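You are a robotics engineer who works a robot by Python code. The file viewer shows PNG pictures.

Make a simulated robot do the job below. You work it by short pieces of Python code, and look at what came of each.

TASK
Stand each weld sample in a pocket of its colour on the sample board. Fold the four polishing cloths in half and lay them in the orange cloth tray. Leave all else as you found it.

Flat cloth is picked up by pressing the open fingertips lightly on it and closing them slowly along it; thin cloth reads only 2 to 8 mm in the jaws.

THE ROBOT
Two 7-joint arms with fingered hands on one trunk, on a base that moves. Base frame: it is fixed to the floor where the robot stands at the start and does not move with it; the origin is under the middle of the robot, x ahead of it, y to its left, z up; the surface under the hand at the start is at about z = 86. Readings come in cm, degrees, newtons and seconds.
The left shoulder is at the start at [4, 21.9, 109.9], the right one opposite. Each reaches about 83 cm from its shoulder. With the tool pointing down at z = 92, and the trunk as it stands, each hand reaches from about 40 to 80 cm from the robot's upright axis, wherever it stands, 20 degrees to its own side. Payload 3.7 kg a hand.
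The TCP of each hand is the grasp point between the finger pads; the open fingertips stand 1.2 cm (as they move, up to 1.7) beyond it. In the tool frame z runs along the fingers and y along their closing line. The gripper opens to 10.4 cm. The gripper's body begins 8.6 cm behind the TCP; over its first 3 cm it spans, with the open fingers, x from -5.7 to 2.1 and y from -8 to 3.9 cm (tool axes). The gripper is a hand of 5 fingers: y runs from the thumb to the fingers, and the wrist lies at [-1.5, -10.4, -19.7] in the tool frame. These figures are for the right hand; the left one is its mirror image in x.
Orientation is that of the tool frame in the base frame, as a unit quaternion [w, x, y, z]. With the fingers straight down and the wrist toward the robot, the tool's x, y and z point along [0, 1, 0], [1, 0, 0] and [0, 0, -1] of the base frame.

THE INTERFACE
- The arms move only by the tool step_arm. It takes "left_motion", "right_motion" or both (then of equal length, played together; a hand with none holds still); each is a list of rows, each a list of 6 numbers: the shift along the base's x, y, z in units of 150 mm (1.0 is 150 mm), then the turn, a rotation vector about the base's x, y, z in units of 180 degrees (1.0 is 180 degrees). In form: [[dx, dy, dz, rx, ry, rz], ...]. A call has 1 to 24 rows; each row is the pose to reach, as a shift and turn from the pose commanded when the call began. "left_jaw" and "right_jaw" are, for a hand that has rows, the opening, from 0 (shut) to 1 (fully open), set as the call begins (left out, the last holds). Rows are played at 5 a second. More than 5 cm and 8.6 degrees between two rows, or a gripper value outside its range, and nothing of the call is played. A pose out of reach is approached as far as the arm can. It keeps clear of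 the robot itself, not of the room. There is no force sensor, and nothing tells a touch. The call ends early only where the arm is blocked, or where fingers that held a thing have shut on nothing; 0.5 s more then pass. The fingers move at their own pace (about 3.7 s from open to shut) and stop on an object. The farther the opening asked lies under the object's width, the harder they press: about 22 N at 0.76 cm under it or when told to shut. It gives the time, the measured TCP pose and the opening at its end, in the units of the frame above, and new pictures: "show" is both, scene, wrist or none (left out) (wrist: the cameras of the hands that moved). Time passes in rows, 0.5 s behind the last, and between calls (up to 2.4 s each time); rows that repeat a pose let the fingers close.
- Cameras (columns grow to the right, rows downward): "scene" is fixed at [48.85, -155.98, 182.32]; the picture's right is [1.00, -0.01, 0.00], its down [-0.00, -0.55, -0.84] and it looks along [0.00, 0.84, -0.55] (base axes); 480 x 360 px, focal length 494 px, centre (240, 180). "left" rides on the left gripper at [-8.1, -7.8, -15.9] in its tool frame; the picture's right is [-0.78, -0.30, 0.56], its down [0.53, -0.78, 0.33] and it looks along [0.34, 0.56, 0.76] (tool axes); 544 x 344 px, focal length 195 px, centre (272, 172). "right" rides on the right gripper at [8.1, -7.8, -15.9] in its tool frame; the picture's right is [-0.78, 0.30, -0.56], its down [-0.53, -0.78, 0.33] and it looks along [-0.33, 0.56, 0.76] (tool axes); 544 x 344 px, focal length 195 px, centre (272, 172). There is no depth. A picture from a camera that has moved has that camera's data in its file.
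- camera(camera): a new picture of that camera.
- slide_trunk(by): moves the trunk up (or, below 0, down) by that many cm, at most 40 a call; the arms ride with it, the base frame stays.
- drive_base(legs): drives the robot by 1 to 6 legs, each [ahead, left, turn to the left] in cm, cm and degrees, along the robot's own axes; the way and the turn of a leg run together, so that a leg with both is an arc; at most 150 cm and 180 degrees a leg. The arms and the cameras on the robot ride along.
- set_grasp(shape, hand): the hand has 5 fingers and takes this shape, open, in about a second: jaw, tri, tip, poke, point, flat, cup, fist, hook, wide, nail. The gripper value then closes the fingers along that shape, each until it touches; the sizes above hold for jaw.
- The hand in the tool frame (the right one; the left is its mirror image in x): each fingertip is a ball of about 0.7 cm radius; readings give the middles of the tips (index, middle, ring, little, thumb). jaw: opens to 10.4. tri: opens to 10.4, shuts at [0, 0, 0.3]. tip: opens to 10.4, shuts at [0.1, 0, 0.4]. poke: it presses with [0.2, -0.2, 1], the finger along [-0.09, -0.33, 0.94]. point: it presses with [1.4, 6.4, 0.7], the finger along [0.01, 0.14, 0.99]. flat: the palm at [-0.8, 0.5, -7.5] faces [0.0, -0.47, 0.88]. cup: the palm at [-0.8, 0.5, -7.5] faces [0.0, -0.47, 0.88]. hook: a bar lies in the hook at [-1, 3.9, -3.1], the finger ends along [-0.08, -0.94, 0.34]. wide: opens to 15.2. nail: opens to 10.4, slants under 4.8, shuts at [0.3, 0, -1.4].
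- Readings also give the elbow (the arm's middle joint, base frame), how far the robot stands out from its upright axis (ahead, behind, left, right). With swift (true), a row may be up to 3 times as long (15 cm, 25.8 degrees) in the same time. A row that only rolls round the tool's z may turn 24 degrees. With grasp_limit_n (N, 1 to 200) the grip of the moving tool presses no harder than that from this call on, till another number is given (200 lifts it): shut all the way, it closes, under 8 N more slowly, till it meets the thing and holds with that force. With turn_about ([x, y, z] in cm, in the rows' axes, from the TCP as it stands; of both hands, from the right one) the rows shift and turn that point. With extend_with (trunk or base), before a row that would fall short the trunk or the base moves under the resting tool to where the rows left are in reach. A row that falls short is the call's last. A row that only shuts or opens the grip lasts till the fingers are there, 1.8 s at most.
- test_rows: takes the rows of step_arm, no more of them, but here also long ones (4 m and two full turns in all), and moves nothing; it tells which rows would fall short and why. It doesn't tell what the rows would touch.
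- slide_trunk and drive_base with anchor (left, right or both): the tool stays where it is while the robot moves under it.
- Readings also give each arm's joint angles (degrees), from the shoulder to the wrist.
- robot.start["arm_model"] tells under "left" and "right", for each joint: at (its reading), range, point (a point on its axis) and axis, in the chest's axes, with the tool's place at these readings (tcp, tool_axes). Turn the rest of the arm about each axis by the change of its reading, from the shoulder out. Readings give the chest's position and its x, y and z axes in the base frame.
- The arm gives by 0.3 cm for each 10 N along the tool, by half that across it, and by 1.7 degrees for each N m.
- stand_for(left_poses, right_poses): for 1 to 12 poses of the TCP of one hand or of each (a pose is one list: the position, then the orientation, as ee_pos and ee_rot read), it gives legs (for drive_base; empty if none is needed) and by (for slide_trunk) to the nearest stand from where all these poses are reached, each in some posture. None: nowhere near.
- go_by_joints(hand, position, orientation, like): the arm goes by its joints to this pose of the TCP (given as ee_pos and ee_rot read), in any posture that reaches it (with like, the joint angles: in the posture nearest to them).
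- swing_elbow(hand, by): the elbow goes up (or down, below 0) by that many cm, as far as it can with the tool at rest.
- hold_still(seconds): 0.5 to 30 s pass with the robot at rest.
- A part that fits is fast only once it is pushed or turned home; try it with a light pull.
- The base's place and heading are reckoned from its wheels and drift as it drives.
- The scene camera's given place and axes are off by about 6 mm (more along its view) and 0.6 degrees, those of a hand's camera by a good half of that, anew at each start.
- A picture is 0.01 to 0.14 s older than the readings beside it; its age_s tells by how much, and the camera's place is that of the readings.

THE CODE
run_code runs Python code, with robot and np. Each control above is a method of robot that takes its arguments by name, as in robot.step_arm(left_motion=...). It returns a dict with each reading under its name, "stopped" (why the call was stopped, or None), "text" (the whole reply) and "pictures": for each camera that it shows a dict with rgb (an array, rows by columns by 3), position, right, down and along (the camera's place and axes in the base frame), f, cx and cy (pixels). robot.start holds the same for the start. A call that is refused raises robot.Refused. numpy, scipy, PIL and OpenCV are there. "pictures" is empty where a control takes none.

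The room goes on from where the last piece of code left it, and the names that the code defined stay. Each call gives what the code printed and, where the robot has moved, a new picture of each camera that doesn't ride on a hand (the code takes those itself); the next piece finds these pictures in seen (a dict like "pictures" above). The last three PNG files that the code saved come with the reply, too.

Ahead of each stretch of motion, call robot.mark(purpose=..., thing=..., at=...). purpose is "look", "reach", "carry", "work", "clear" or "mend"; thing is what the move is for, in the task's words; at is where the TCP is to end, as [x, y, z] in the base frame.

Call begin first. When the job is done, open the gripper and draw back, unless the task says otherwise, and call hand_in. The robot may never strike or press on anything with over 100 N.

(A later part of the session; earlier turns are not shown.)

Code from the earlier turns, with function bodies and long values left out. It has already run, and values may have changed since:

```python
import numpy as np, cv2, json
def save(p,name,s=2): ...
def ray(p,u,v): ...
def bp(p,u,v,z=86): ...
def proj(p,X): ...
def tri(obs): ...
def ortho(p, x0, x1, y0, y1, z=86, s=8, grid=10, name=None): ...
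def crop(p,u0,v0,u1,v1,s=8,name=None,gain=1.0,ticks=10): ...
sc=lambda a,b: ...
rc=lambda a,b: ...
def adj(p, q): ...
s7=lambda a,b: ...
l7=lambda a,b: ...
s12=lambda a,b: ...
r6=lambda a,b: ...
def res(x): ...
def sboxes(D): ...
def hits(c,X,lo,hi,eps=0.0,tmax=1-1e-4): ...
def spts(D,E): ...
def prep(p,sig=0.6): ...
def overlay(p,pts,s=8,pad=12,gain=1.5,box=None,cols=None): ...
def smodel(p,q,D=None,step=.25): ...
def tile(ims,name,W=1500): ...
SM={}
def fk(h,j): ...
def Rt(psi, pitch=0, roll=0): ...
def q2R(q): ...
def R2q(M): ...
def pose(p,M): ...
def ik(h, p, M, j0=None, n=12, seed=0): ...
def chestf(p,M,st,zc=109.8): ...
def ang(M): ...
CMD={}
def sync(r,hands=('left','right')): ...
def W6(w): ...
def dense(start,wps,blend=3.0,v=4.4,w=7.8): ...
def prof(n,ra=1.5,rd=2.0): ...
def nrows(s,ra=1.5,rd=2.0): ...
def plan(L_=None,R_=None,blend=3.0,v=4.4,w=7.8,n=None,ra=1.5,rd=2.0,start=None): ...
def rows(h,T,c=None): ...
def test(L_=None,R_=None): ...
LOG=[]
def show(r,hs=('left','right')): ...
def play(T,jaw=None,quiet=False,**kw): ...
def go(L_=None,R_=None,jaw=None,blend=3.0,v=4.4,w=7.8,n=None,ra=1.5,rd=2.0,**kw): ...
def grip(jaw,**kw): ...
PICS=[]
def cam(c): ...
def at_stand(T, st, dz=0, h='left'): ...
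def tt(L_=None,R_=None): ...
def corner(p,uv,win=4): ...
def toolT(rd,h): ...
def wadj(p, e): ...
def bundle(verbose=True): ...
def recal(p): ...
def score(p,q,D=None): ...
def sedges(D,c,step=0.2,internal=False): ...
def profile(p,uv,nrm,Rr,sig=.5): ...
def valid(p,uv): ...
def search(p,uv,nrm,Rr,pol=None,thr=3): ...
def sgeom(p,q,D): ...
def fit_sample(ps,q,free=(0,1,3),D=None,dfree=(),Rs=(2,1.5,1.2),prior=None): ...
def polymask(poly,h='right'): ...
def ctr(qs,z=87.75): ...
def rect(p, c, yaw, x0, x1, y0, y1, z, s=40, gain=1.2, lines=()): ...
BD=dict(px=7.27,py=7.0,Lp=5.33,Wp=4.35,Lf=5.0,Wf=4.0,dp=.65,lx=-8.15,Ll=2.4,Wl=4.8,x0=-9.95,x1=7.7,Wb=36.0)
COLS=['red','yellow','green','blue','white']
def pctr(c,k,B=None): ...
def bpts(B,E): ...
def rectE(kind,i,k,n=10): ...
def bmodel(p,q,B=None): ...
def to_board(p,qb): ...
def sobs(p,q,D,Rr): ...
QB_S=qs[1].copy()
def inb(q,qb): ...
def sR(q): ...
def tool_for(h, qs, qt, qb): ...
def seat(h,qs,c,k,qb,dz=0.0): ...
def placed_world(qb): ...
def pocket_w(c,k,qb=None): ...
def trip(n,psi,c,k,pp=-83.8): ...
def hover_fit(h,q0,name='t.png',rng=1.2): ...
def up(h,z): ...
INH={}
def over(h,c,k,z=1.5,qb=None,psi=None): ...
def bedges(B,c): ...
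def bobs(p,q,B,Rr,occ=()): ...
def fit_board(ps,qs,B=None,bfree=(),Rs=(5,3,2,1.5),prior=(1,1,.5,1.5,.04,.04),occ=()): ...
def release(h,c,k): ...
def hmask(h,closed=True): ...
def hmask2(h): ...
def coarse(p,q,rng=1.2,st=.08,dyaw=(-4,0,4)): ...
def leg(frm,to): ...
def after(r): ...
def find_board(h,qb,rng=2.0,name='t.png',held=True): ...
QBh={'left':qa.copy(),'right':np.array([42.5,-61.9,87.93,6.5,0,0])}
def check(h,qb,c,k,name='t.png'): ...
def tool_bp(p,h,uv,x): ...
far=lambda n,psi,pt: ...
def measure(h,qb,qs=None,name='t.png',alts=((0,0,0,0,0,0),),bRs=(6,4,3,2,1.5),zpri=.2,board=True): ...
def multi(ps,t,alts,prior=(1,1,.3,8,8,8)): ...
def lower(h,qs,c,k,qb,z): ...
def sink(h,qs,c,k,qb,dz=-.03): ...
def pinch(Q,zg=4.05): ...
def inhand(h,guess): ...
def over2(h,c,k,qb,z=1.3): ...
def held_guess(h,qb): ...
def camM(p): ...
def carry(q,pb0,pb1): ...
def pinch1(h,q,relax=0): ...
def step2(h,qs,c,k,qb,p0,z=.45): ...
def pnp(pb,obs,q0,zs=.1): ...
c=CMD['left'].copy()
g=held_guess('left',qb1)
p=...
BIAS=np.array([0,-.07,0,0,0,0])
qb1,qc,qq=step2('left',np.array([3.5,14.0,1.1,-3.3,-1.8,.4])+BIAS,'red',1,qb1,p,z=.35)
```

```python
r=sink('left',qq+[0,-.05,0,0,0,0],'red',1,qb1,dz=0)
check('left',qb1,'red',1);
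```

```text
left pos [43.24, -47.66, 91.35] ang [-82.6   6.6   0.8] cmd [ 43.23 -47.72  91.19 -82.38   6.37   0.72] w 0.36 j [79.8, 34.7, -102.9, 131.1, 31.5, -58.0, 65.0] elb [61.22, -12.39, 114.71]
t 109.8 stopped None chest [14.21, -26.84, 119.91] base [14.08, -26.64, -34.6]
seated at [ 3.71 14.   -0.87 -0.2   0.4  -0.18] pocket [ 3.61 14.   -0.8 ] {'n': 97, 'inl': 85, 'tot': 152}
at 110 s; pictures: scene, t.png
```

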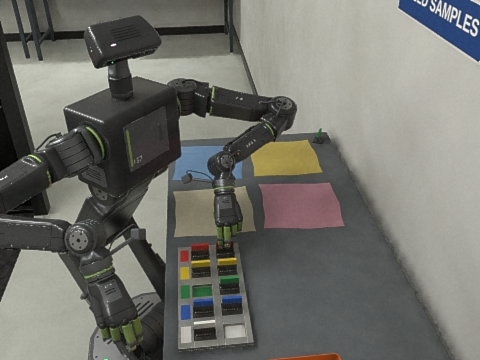

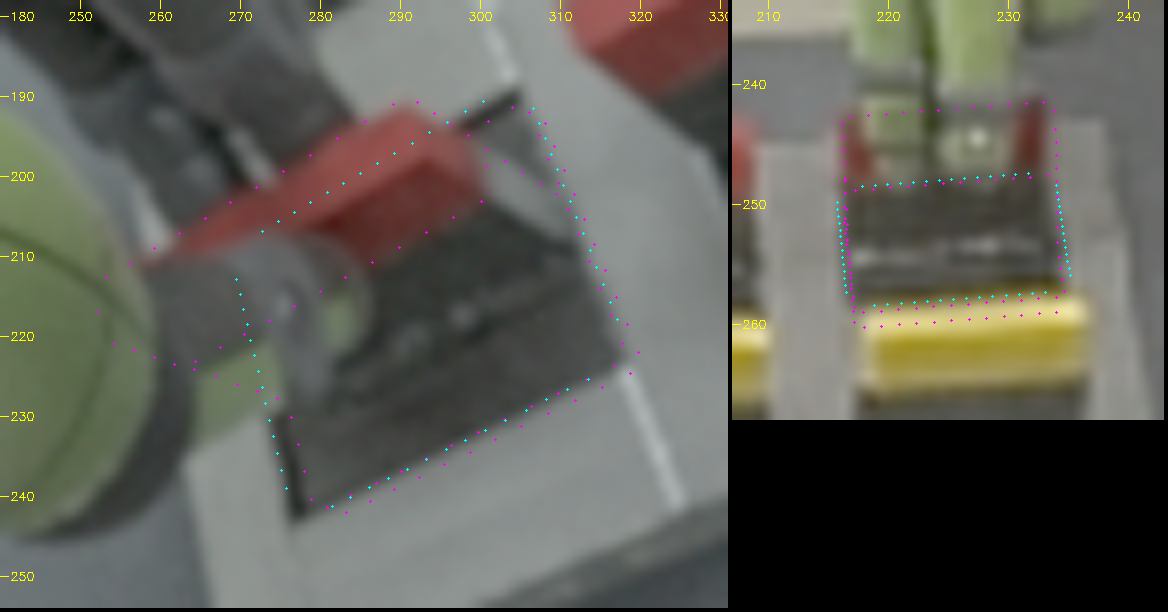

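```python
QBh['left']=qb1.copy()
x,y=SM['green1'][:2]+[-.6,-.4]
T=plan([up('left',97),[66,-15,97.5,-55,10],[x-4,y-1,96.8,-22,12],[x-.8,y+.2,94.8,-19.5,12]],blend=[2.5,15,4]);s=tt(T['left'][:24]);print(len(T['left']),s);assert 'every' in s
release('left','red',1)
robot.mark(purpose='reach',thing='green weld sample',at=[float(x),float(y),90.5])
r=play(T,{'left':.28})
```

```text
22 every row is in reach
left pos [78.9, 22.06, 94.78] ang [-19.5  12.   -0.1] cmd [ 78.97  22.05  94.8  -19.5   12.     0.  ] w 2.99 j [108.6, 114.3, -111.0, 64.7, 120.2, -45.0, -49.5] elb [38.09, 19.6, 115.61]
t 117.0 stopped None chest [14.2, -26.53, 119.86] base [14.08, -26.64, -34.6]
at 117 s; pictures: scene
```

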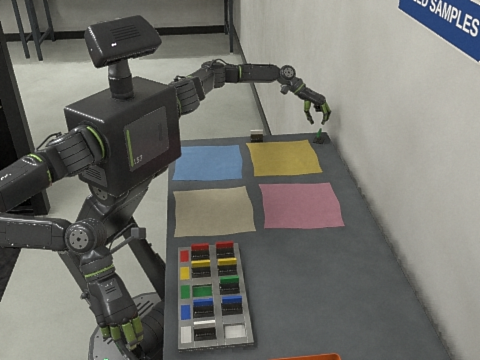

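```python
ZT=86.45
qL,q2,pL=hover_fit('left',SM['green1']+[-.6,-.4,0,0],'t2.png'); qL=(qL+q2)/2
```

```text
fixed z [79.73 22.18 86.45 69.16] {'n': 103, 'inl': 98, 'tot': 151} free z [79.63 22.16 86.63 68.95] {'n': 104, 'inl': 98, 'tot': 151}
at 117 s; pictures: t2.png
```

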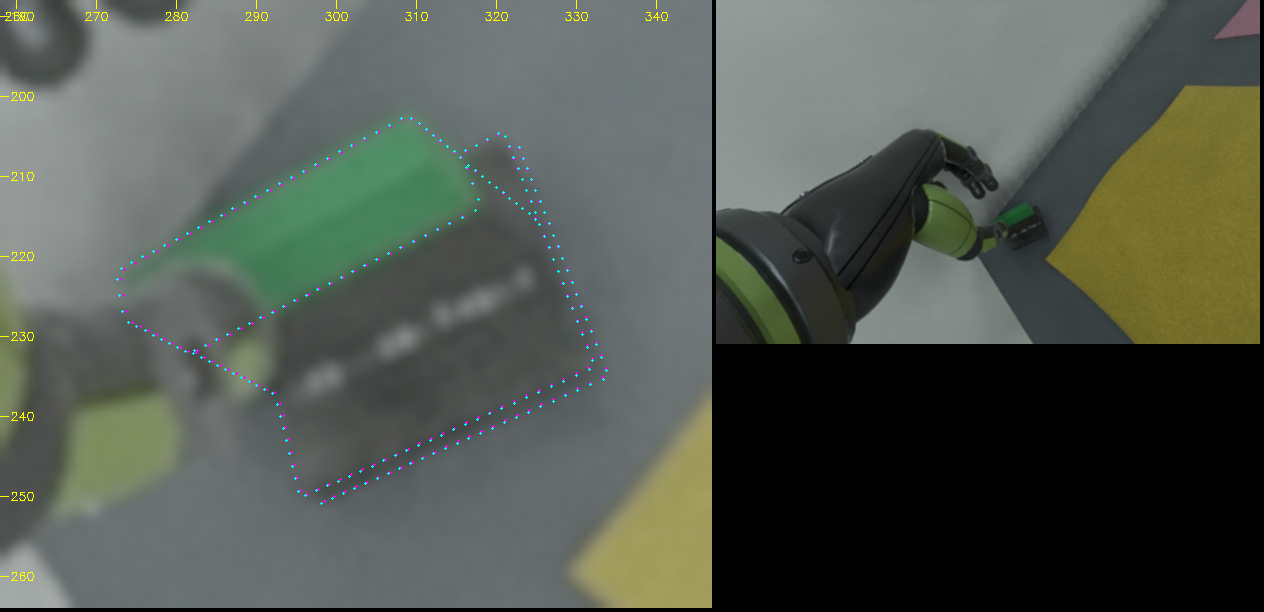

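```python
pinch1('left',qL,relax=1.5)
INH['left'][2]+=.15
o=over2('left','green',0,QBh['left'],1.4);print(o.round(2));c=CMD['left']
T=plan([[c[0]-.5,c[1],96.8,c[3],12],[64,-18,98,-58,11],[o[0]+1.5,o[1]+2,98,o[3],o[4],o[5]],o],blend=[3,15,2.5]);s=tt(T['left'][-24:]);print(len(T['left']),s);assert 'every' in s
robot.mark(purpose='carry',thing='green weld sample',at=[float(o[0]),float(o[1]),91.1])
r=play(T)
```

```text
left pos [79.68, 22.15, 90.62] ang [-20.8  11.8  -0.2] cmd [ 79.68  22.18  90.59 -20.97  12.     0.  ] w 0.4 j [118.0, 111.9, -124.1, 57.7, 126.7, -43.6, -58.6] elb [39.91, 18.79, 114.09]
t 120.1 stopped None chest [14.23, -26.55, 119.86] base [14.08, -26.64, -34.6]
left gripped [79.65 22.16 86.53 69.9  -1.15 -0.1 ] {'n': 84, 'inl': 77, 'tot': 151} in hand [ 0.01 -0.87  4.  ] tips [[-0.81, 1.0, 0.37], [0.97, 0.93, 0.38], [0.01, -0.86, 0.32]] gap 1.83
[ 0.01 -0.77  4.02]
[ 38.07 -62.72  93.38 -84.24   9.19  -0.34]
25 every row is in reach
left pos [38.07, -62.72, 93.32] ang [-84.3   9.3  -0.2] cmd [ 38.07 -62.72  93.38 -84.24   9.19  -0.34] w 0.29 j [82.7, 7.9, -99.5, 106.3, 38.2, -55.9, 66.0] elb [57.09, -26.69, 115.61]
t 126.5 stopped None chest [14.19, -26.98, 119.91] base [14.08, -26.64, -34.6]
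at 126 s; pictures: scene, g.png
```

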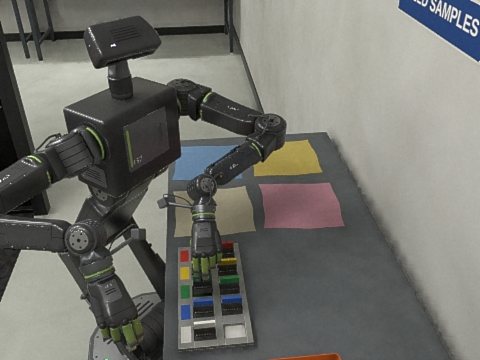

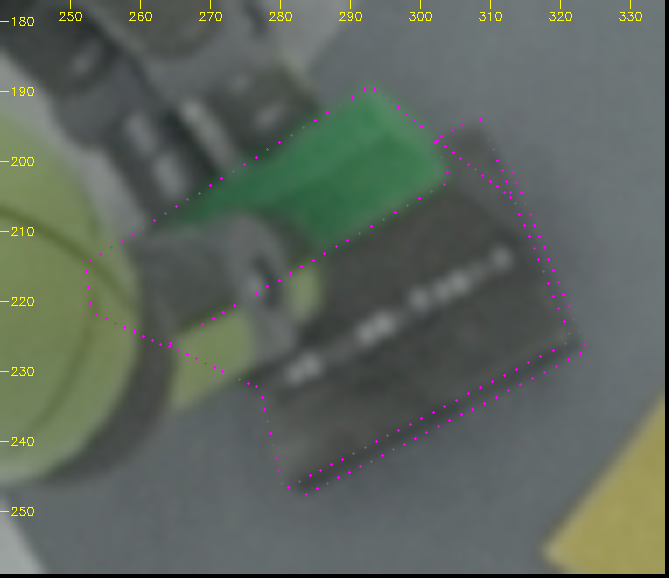

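```python
qb1,q1,q2,p=measure('left',QBh['left'],zpri=.08);print(pctr('green',0))
```

```text
guess [-3.63 -0.16  1.33 -0.    0.58  0.1 ]
board [ 41.65 -62.09  87.76   6.33  -0.68  -0.21] {'n': 258, 'inl': 239, 'tot': 669, 'rms': 0.24}
hand cam
   84 [-3.41 -0.2   1.17  2.13  0.13 -0.03]
   82 [-3.42 -0.2   1.18  2.16  0.12 -0.06]
   81 [-3.41 -0.21  1.16  2.07  0.14 -0.08]
both
   186 [-3.42 -0.2   1.2   2.25 -0.05 -0.25]
   186 [-3.42 -0.2   1.2   2.22 -0.05 -0.24]
   185 [-3.42 -0.2   1.2   2.24 -0.05 -0.25]
[-3.60690776  0.          0.        ]
at 126 s; pictures: t.png
```

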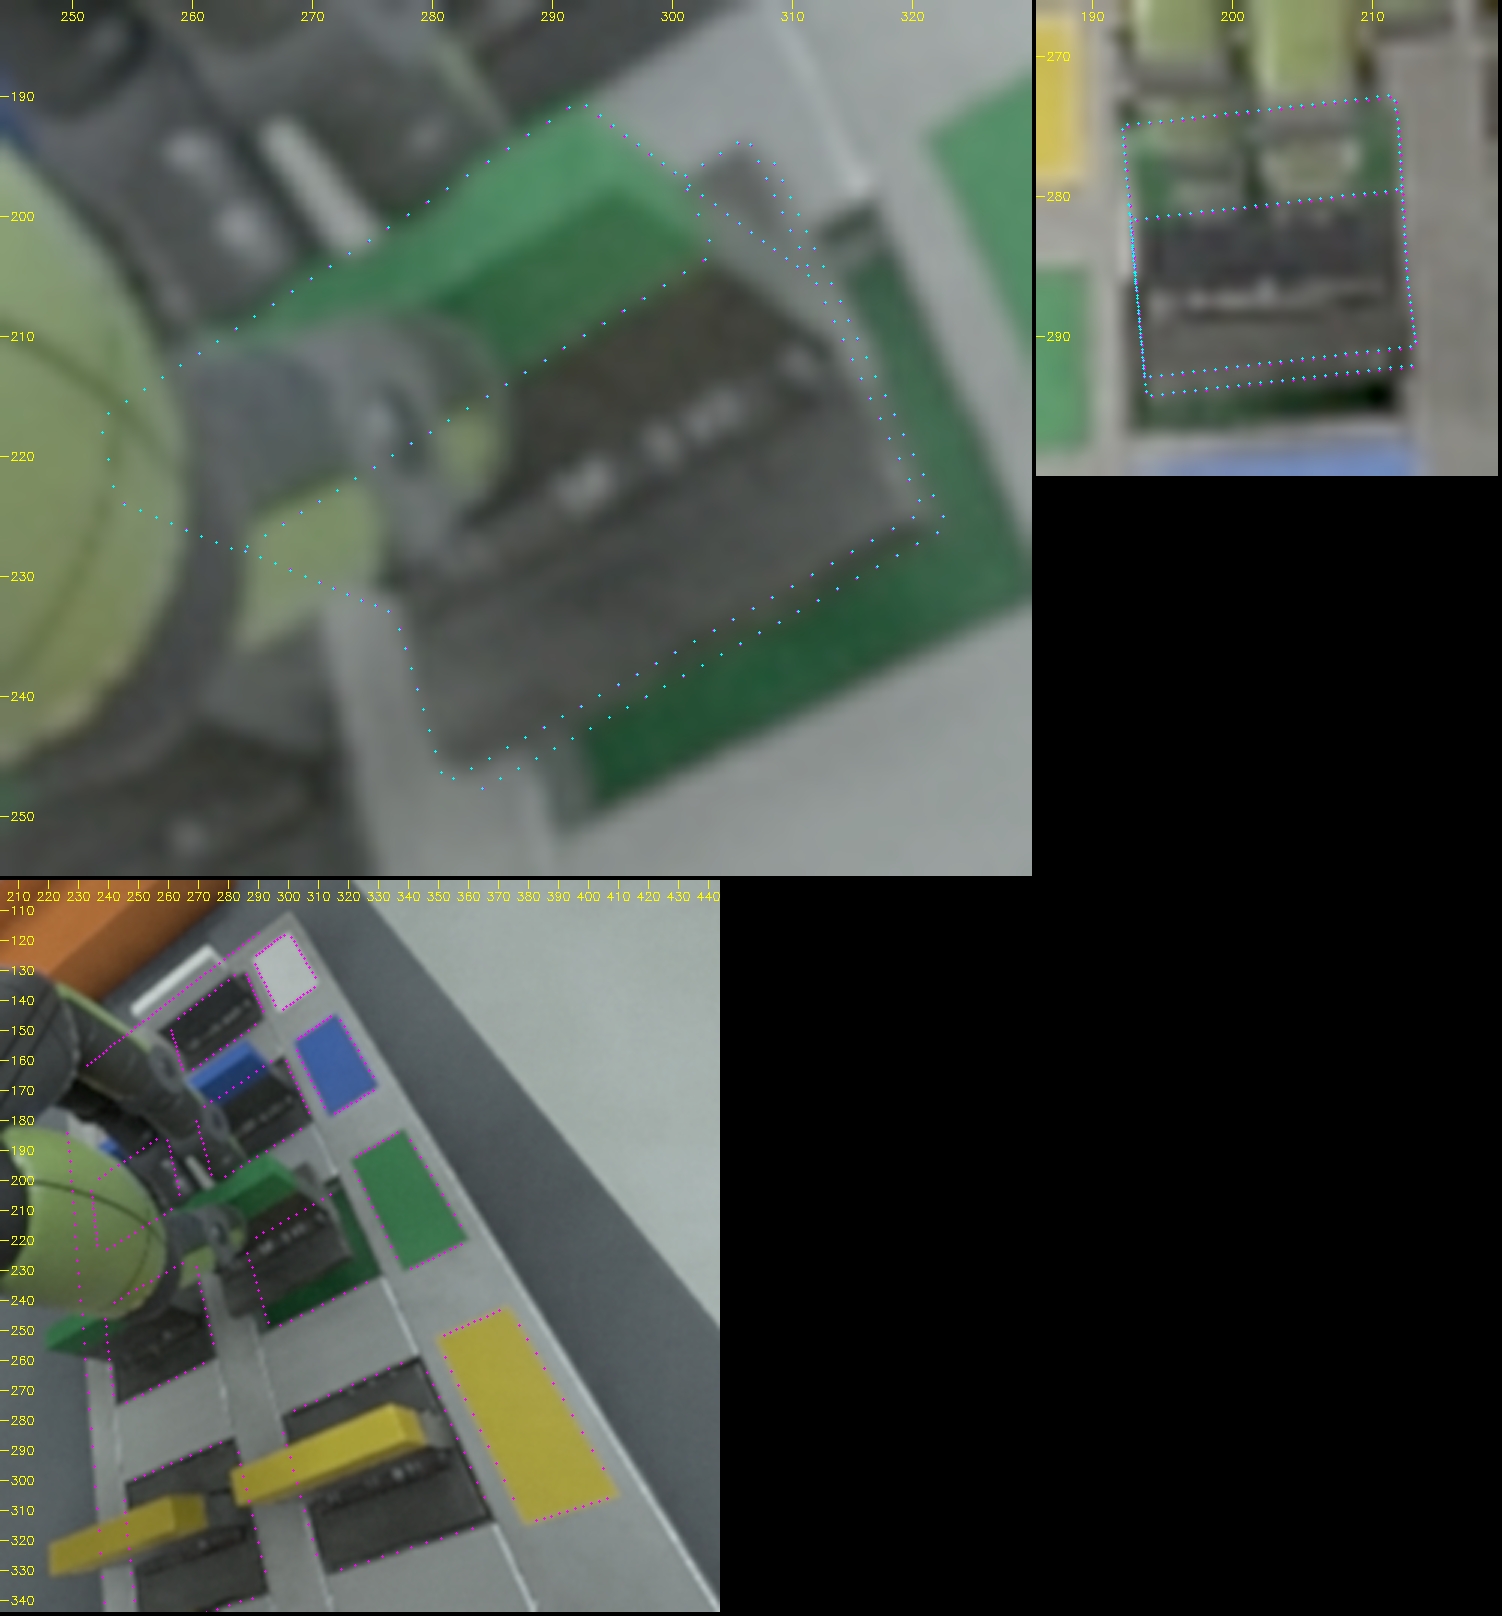

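```python
qb1,qc,qq=step2('left',np.array([-3.42,-.2,1.19,2.2,0,-.1])+BIAS,'green',0,qb1,p,z=.38)
```

```text
left pos [37.79, -62.37, 92.59] ang [-86.3   9.1  -0.3] cmd [ 37.86 -62.48  92.57 -86.43   9.19  -0.41] w 0.25 j [82.6, 8.3, -100.8, 106.3, 38.1, -53.7, 65.1] elb [57.2, -26.5, 115.58]
t 128.2 stopped None chest [14.19, -26.97, 119.99] base [14.08, -26.64, -34.6]
[ 41.64 -62.07  87.78   6.34  -0.63  -0.2 ] {'n': 259, 'inl': 238, 'tot': 669, 'rms': 0.22} 
carried [-3.65  0.1   0.48  0.28  0.17 -0.08] refit [-3.61  0.16  0.48 -2.6   0.17 -0.08] {'n': 56, 'inl': 42, 'tot': 151} pocket [-3.61  0.  ]
at 128 s; pictures: scene, t.png
```

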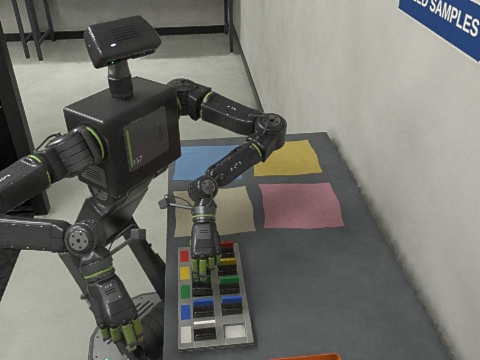

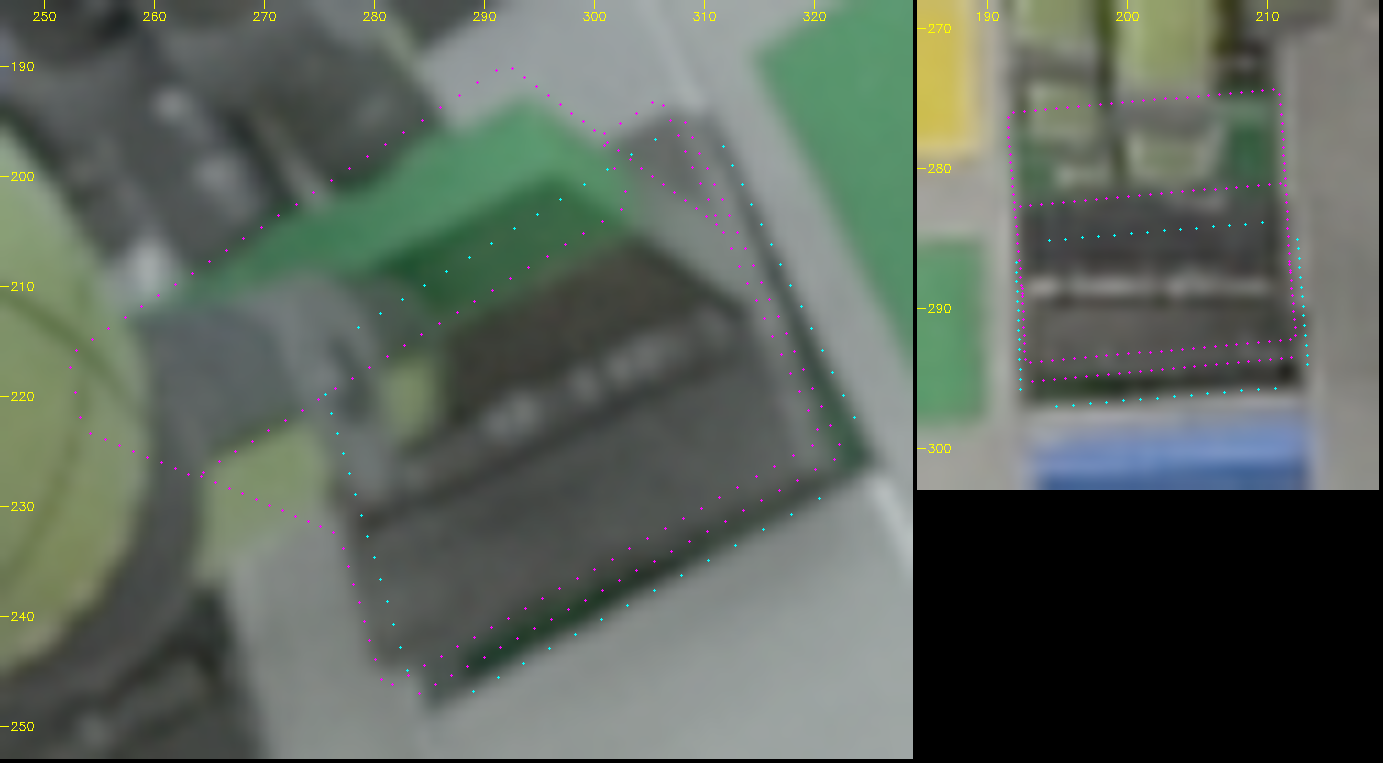

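```python
for r in LOG[-12:]: print(r['time'],r['left_width'],np.array(r['left_fingertips'])[[0,1,4]].tolist())
qb1,q1,q2,p=measure('left',qb1,qc+[0,.05,0,-3,0,0],alts=[(0,0,0,0,0,0),(0,0,0,0,-3,0),(0,0,0,-1.5,-2,-1.5)],bRs=(2,1.5),zpri=.02,board=False)
```

```text
105.3 0.43 [[-0.79, 1.06, 0.36], [0.88, 0.96, 0.4], [-0.01, -0.79, 0.31]]
106.7 0.43 [[-0.67, 0.8, 0.27], [0.93, 0.88, 0.34], [0.23, -0.97, 0.24]]
107.6 0.4 [[-0.64, 0.9, 0.34], [0.87, 0.93, 0.35], [0.19, -0.81, 0.34]]
108.5 0.36 [[-0.81, 1.0, 0.45], [0.87, 0.93, 0.35], [0.1, -0.78, 0.24]]
109.8 0.36 [[-0.81, 1.0, 0.45], [0.87, 0.93, 0.35], [0.1, -0.78, 0.24]]
111.3 2.99 [[-0.92, 2.14, 0.42], [0.95, 2.3, 0.35], [0.04, -2.35, 0.33]]
117.0 2.99 [[-0.92, 2.14, 0.42], [0.95, 2.3, 0.35], [0.04, -2.35, 0.33]]
118.2 2.99 [[-0.92, 2.14, 0.42], [0.95, 2.3, 0.35], [0.04, -2.35, 0.33]]
120.1 0.4 [[-0.81, 1.0, 0.37], [0.97, 0.93, 0.38], [0.01, -0.86, 0.32]]
123.5 0.32 [[-0.78, 0.94, 0.34], [0.97, 0.93, 0.38], [0.11, -0.96, 0.39]]
126.5 0.29 [[-0.78, 0.94, 0.34], [0.97, 0.93, 0.38], [0.11, -0.96, 0.39]]
128.2 0.25 [[-0.8, 0.72, 0.42], [0.85, 0.95, 0.28], [0.11, -0.96, 0.39]]
board [ 41.64 -62.07  87.78   6.35  -0.6   -0.18] {'n': 260, 'inl': 243, 'tot': 669, 'rms': 0.22}
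hand cam
   75 [-4.22  0.92  1.54 -3.14 -1.81  2.53]
   74 [-3.99  0.35  0.49 -2.08 -1.    4.02]
   74 [-3.99  0.35  0.49 -2.08 -0.97  4.01]
both
   115 [-4.23  0.97  1.56 -2.12 -1.45  2.64]
   115 [-4.23  0.97  1.56 -2.09 -1.43  2.65]
   113 [-4.23  0.96  1.56 -2.12 -1.46  2.63]
at 128 s; pictures: t.png
```

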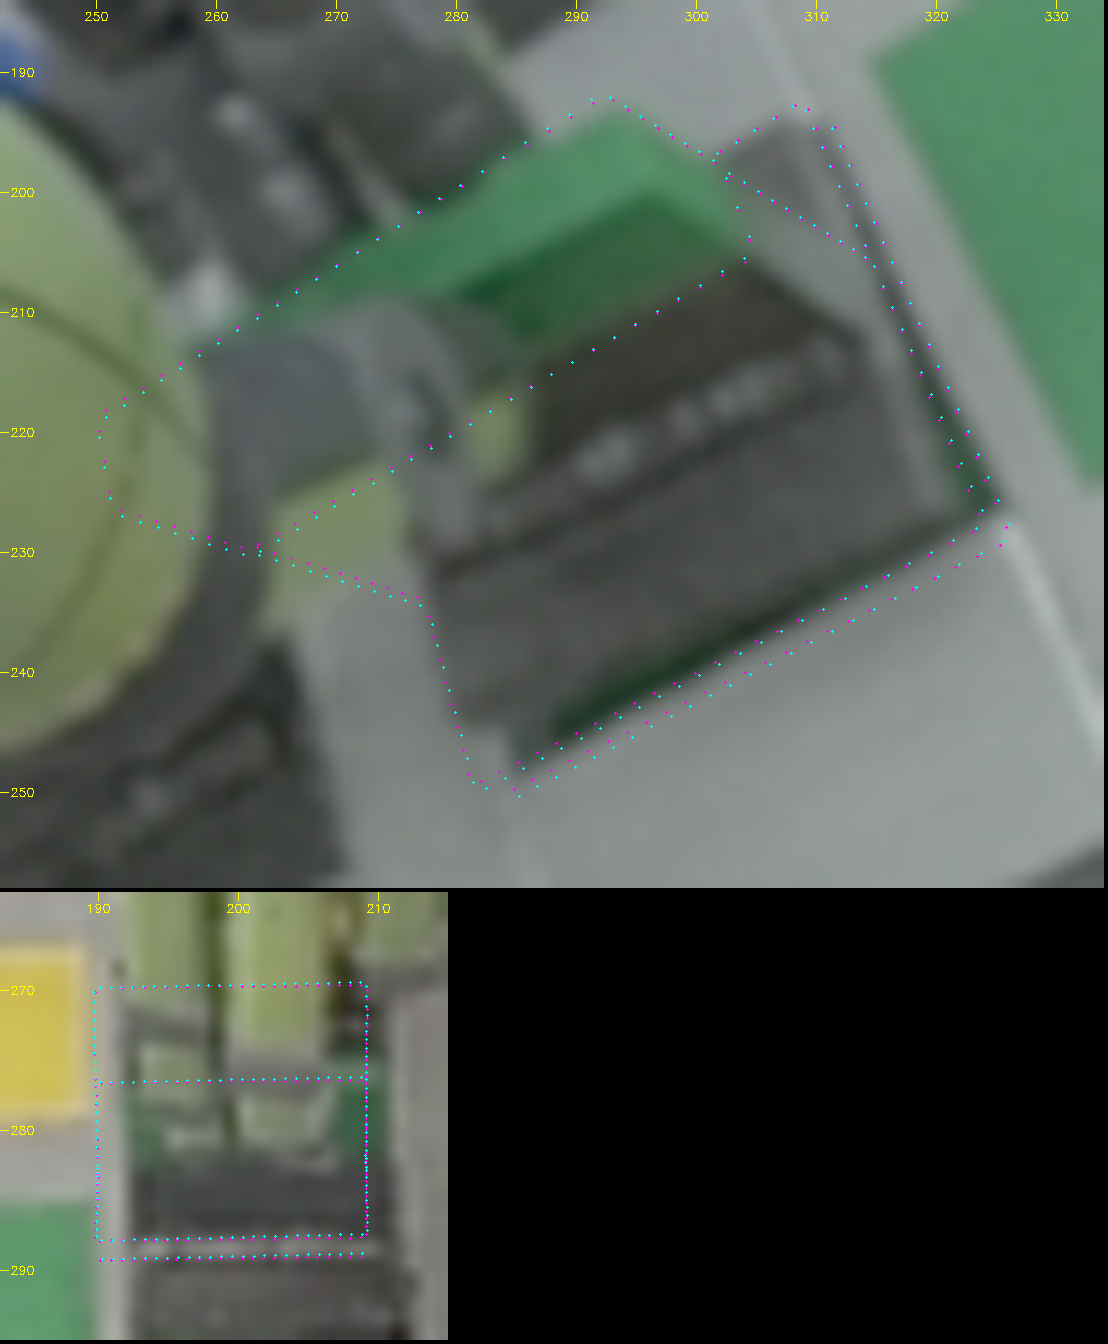

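```python
pb=to_board(p,qb1);sb=to_board(PICS[-1],QB_S)
qq,e=pnp(pb,{'ft--':(307.3,193.7),'ft-+':(319,226.3),'fb-+':(321,227.3),'ft++':(279.7,244.6),'ct--':(293.5,192.8),'cb-+':(304.3,205.5),'ct-+':(296.5,200)},np.array([-3.6,.1,.45,-3,0,0]),.03);print(qq.round(2),e)
q3,_,i=fit_sample([pb],qq,free=(0,1,3,4,5),Rs=(1.2,1.0,1.0));print(q3.round(2),i)
rim=bpts(BD,rectE(0,2,0,14))
tile([overlay(pb,[smodel(pb,qq,None,.2),smodel(pb,q3,None,.2),rim],pad=6,s=12,gain=1.8),overlay(sb,[smodel(sb,qq,None,.2),smodel(sb,q3,None,.2),rim],pad=6,s=14,gain=1.8)],'t.png')
```

```text
[-3.57 -0.05  0.44 -4.69 -3.16 -1.25] [-0.7 -1.2  1.5  0.4  1.1  0.4 -1.7  0.3  0.4  0.  -0.4 -0.3 -0.8  0. ]
[-3.59  0.04  0.44 -4.76 -1.91 -1.39] {'n': 76, 'inl': 61, 'tot': 152}
at 128 s; pictures: t.png
```

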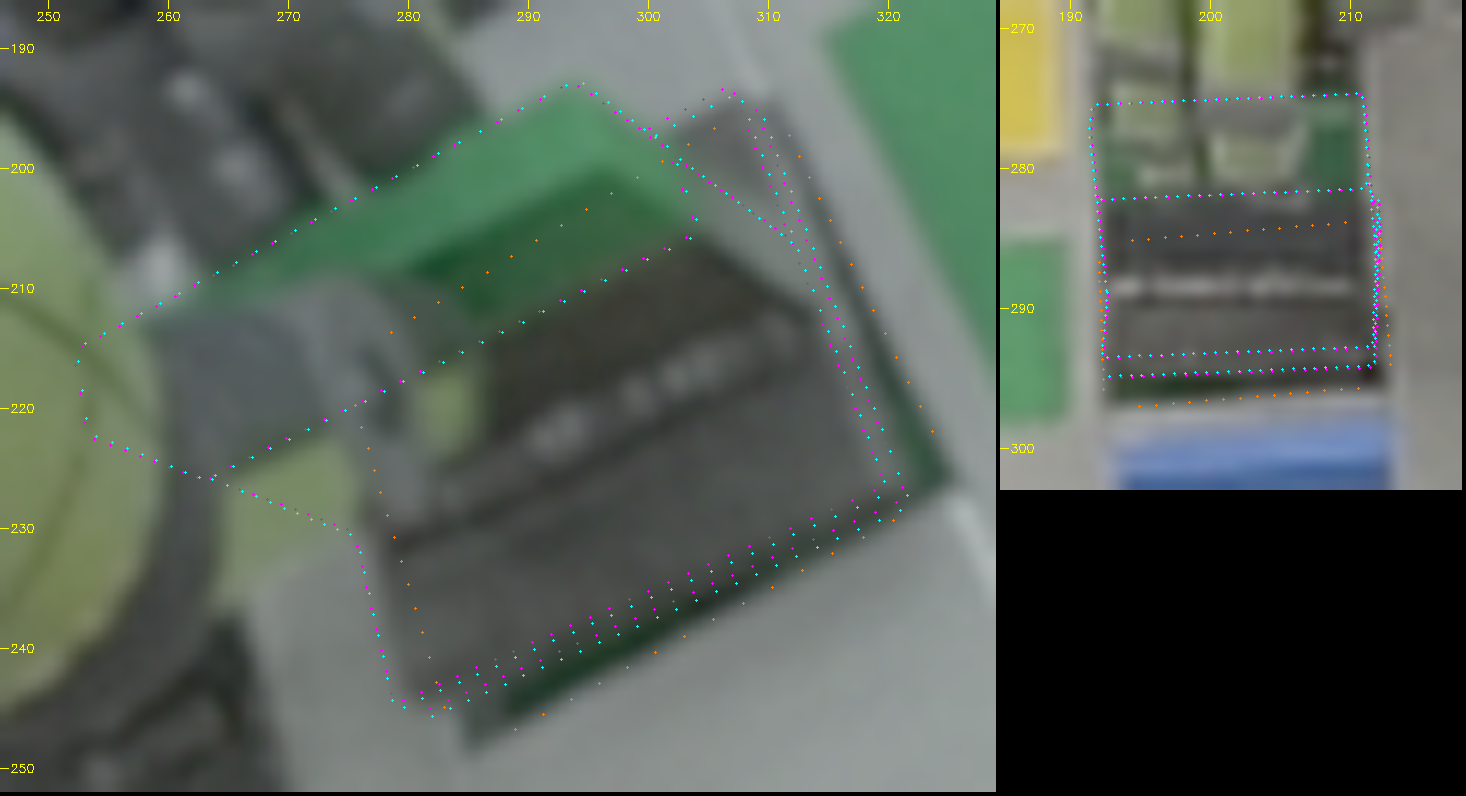

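```python
def fixfit(h,qb,q0,c,k,alts):
    p=cam(h);p['mask']=hmask2(h)
    (qb1,),_,ib=fit_board([p],[qb],occ=placed_world(qb)+[np.r_[sR(qb)@q0[:3]+qb[:3],qb[3],0,0]],Rs=(3,2,1.5)); p['mask']=hmask(h); pb=to_board(p,qb1)
    if callable(alts): q0=alts(pb); alts=[(0,0,0,0,0,0)]+[(0,dy,0,dw,0,0) for dy in(-.12,.12) for dw in(-3,0,3)]
    out=[]
    for a in alts:
        q,_,i=fit_sample([pb],q0+np.array(a),free=(0,1,3,4,5),Rs=(2,1.3,1.0),prior=(1,1,1,5,3,3)); out.append((i['inl'],q))
    out.sort(key=lambda o:-o[0]); print('start',q0.round(2),'pocket',pctr(c,k).round(2))
    for n,q in out[:4]: print('  ',n,q.round(2))
    q=out[0][1]; sb=to_board(cam('scene'),QB_S);rim=bpts(BD,rectE(0,COLS.index(c),k,14))
    tile([overlay(pb,[smodel(pb,q,None,.2),rim],pad=6,s=11,gain=1.8),overlay(sb,[smodel(sb,q,None,.2),rim],pad=6,s=14,gain=1.8)],'t.png'); return qb1,q,pb
qs_=np.array([-3.55,-.03,.35,-4.7,-2.5,-1.3]); pb0=pb
t=pctr('green',0); A=tool_for('left',qs_+BIAS,[t[0],t[1],.4,0,0,0],qb1); c0=CMD['left'].copy()
r=play({'left':np.array([c0+(A-c0)*.35,c0+(A-c0)*.8,A])},{'left':0},grasp_limit_n=200);print(r['left_fingertips'])
qb1,qq,pb=fixfit('left',qb1,qs_,'green',0,lambda pb:carry(qs_,pb0,pb))
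```

```text
left pos [37.93, -62.54, 92.59] ang [-81.6   6.9  -1.5] cmd [ 37.91 -62.59  92.63 -81.53   6.66  -1.68] w 0.29 j [82.5, 6.8, -99.7, 105.0, 40.2, -57.5, 67.7] elb [56.79, -27.2, 115.6]
t 129.3 stopped None chest [14.19, -26.98, 119.99] base [14.08, -26.64, -34.6]
[[-0.66, 0.76, 0.32], [0.68, 0.79, 0.39], [2.68, -0.38, -6.57], [3.65, -0.58, -7.09], [0.11, -0.96, 0.39]]
start [-3.51 -0.02  0.34 -0.2  -0.38 -0.16] pocket [-3.61  0.    0.  ]
   81 [-3.56 -0.2   0.34 -0.1  -1.96  0.27]
   81 [-3.55 -0.2   0.34 -0.   -1.96  0.26]
   78 [-3.55 -0.17  0.34  0.64 -1.79  0.37]
   69 [-3.55 -0.14  0.34  1.14 -1.67  0.48]
at 129 s; pictures: scene, t.png
```

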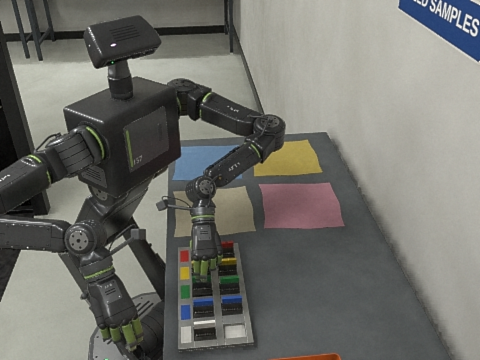

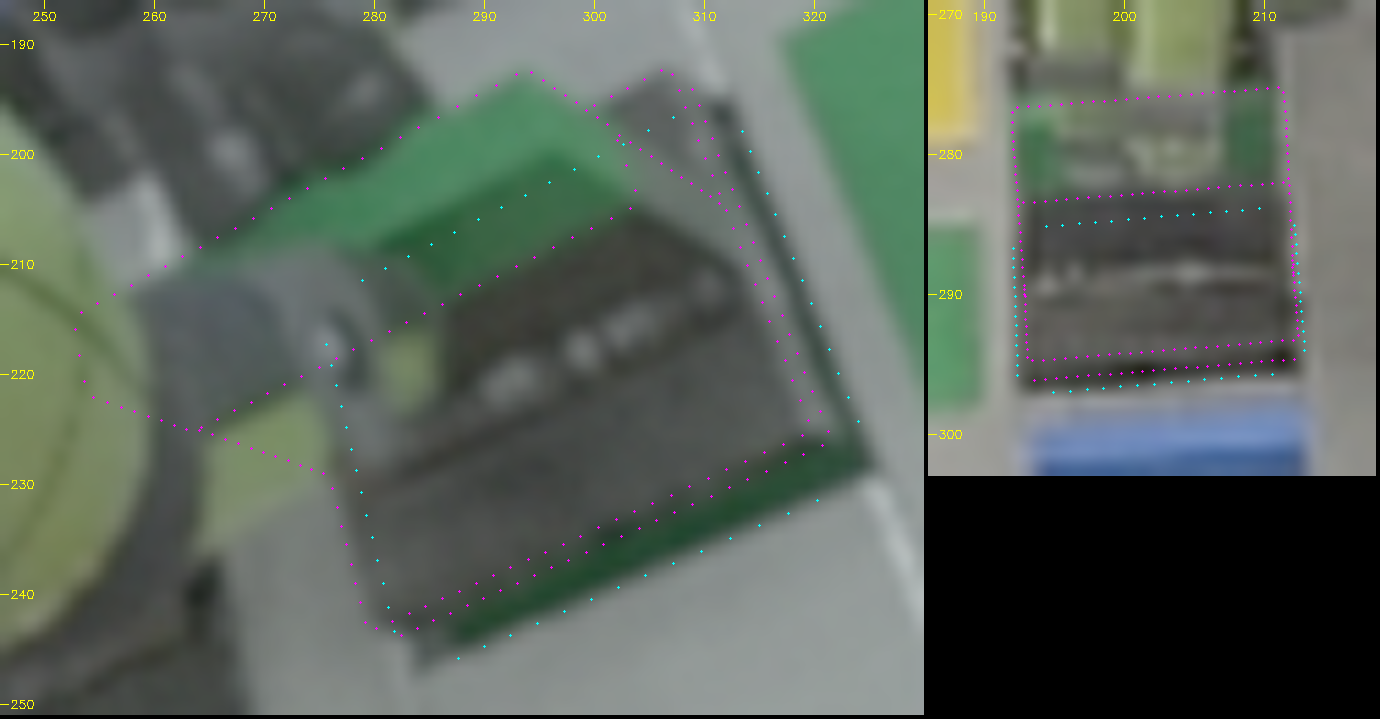

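```python
r=sink('left',qq+[0,-.04,0,0,0,0],'green',0,qb1,dz=-.03)
check('left',qb1,'green',0);
```

```text
left pos [37.84, -62.59, 91.98] ang [-81.7   6.   -1.2] cmd [ 37.83 -62.45  91.45 -81.44   5.68  -1.51] w 0.29 j [82.0, 6.2, -100.0, 104.0, 40.7, -57.6, 67.1] elb [56.61, -27.51, 115.3]
t 130.7 stopped None chest [14.17, -26.99, 120.0] base [14.08, -26.64, -34.6]
seated at [-3.79  0.28 -0.35  1.87  6.29  1.52] pocket [-3.61  0.   -0.8 ] {'n': 90, 'inl': 75, 'tot': 151}
at 131 s; pictures: scene, t.png
```

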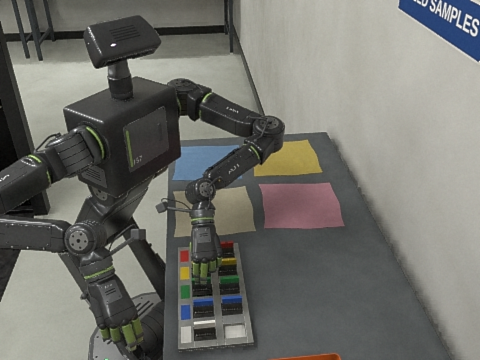

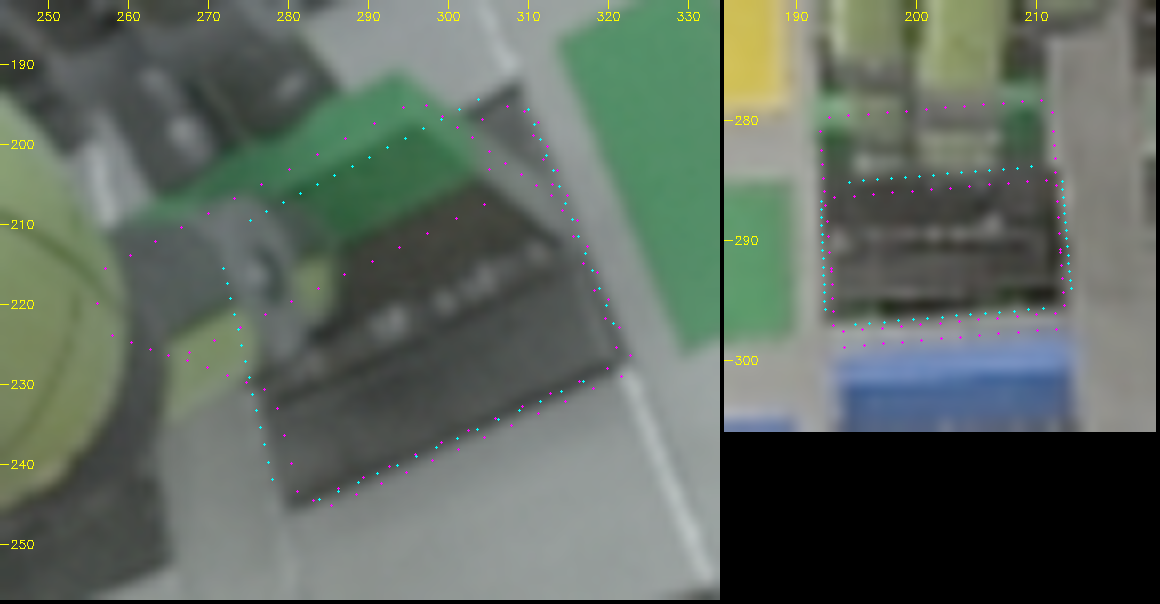

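```python
robot.mark(purpose='mend',thing='green weld sample',at=[37.87,-62.6,91.3])
c=CMD['left'].copy(); A=c+[0,-.03,.62,0,0,0];B_=c+[.04,-.2,.65,0,0,0]
r=play({'left':np.array([(c+A)/2,A,B_])});print(r['left_fingertips'])
qb1,qq,pb=fixfit('left',qb1,np.array([-3.62,0,-.15,0,3,0.]),'green',0,[(dx,dy,0,0,rx,0) for dx in(-.1,.1) for dy in(-.15,.1) for rx in(-2,2)])
```

```text
left pos [37.83, -62.61, 92.11] ang [-81.5   5.6  -1.5] cmd [ 37.87 -62.65  92.1  -81.44   5.68  -1.51] w 0.11 j [82.2, 6.0, -99.8, 103.8, 41.5, -57.8, 66.6] elb [56.51, -27.51, 115.4]
t 131.7 stopped None chest [14.18, -26.97, 119.99] base [14.08, -26.63, -34.6]
[[-0.91, 0.9, 0.41], [0.79, 0.87, 0.42], [2.68, -0.38, -6.57], [3.65, -0.58, -7.09], [-0.05, -0.83, 0.25]]
start [-3.62  0.   -0.15  0.    3.    0.  ] pocket [-3.61  0.    0.  ]
   85 [-3.83  0.21 -0.15  0.33  4.2   1.9 ]
   84 [-3.82  0.21 -0.15  0.22  4.3   1.75]
   84 [-3.83  0.21 -0.15  0.27  4.4   1.8 ]
   83 [-3.82  0.22 -0.15  0.19  4.48  1.65]
at 132 s; pictures: scene, t.png
```

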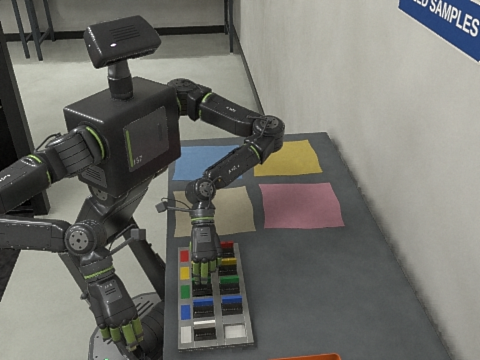

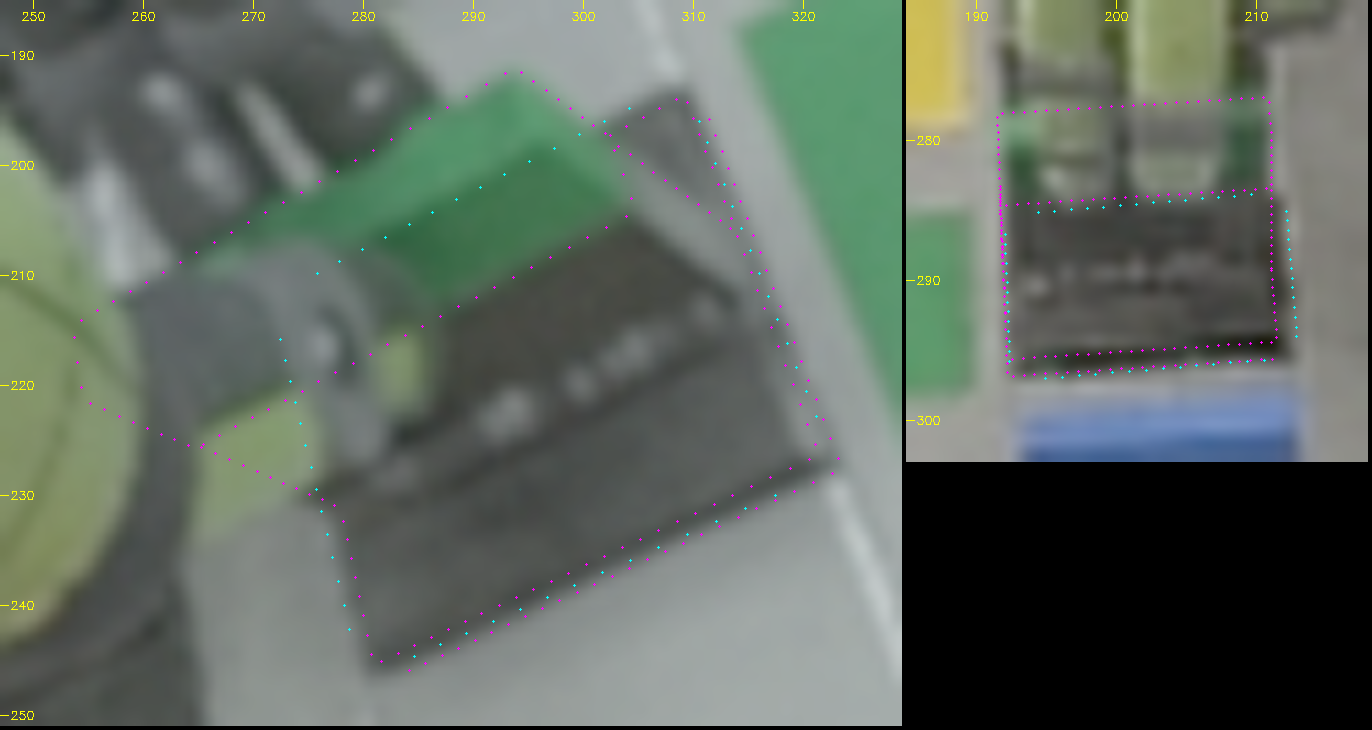

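```python
qs_=np.array([-3.8,.16,-.15,.3,4.0,1.6]);t=pctr('green',0)
K=[[t[0]+.02,-.05,-.12,0,4,1.6],[t[0]+.02,-.05,-.2,0,3.6,1.4],[t[0]+.02,-.04,-.45,0,2.4,1.0],[t[0],-.02,-.7,0,1,.4],[t[0],0,-.82,0,.3,.1]]
r=play({'left':np.array([tool_for('left',qs_,k,qb1) for k in K])})
check('left',qb1,'green',0);
```

```text
left pos [37.94, -62.44, 91.53] ang [-82.1   9.5   0. ] cmd [ 37.93 -62.52  91.44 -81.87   9.43  -0.12] w 0.18 j [80.8, 7.1, -101.5, 106.2, 33.5, -57.6, 70.4] elb [56.71, -27.0, 114.62]
t 133.0 stopped None chest [14.18, -26.96, 120.02] base [14.08, -26.64, -34.6]
seated at [-3.6  -0.05 -0.85  0.82  0.19  0.91] pocket [-3.61  0.   -0.8 ] {'n': 91, 'inl': 67, 'tot': 152}
at 133 s; pictures: scene, t.png
```

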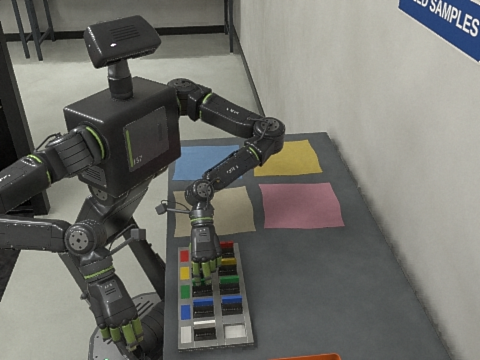

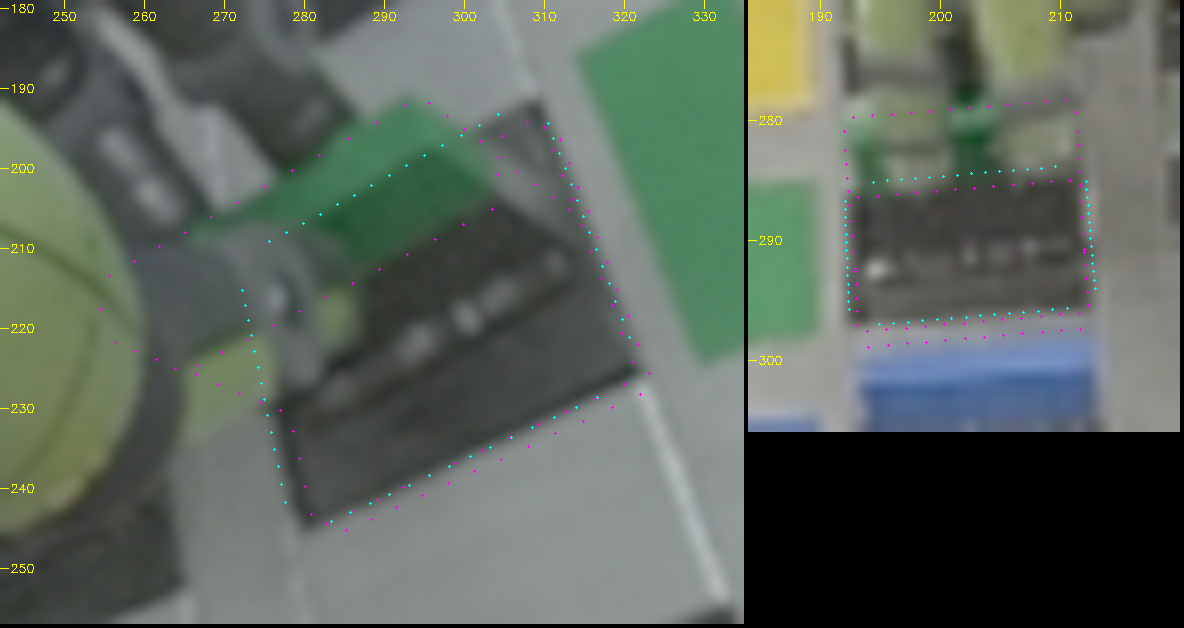

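```python
QBh['left']=qb1.copy()
x,y=SM['white1'][:2]+[-.4,-.2]
T=plan([up('left',97),[56,-20,97.5,-85,3],[x+.3,y-3,96.8,-91,2],[x,y,94.8,-91,2]],blend=[2.5,15,3]);s=tt(T['left'][:24]);print(len(T['left']),s);assert 'every' in s
release('left','green',0)
robot.mark(purpose='reach',thing='white weld sample',at=[float(x),float(y),90.4])
r=play(T,{'left':.32})
```

```text
24 every row is in reach
left pos [54.78, 23.08, 94.85] ang [-91.2   2.3   0.3] cmd [ 54.77  23.02  94.8  -91.     2.     0.  ] w 3.13 j [99.4, 127.5, -100.2, 68.8, 121.7, -101.4, -112.3] elb [30.5, 20.81, 116.7]
t 140.5 stopped None chest [14.13, -26.51, 119.93] base [14.08, -26.64, -34.6]
at 140 s; pictures: scene
```

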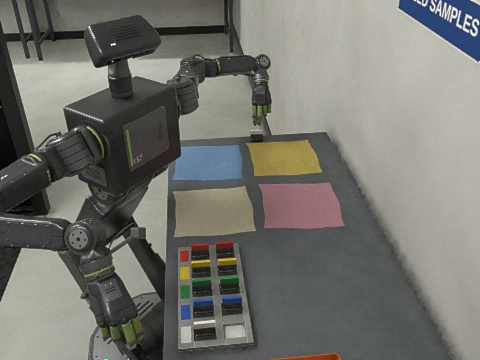

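```python
ZT=86.35
qL,q2,pL=hover_fit('left',SM['white1']+[-.4,-.2,0,0],'t2.png'); qL=(qL+q2)/2
```

```text
fixed z [54.81 23.21 86.35  2.78] {'n': 92, 'inl': 84, 'tot': 151} free z [54.74 23.34 86.69  2.86] {'n': 90, 'inl': 84, 'tot': 151}
at 140 s; pictures: t2.png
```

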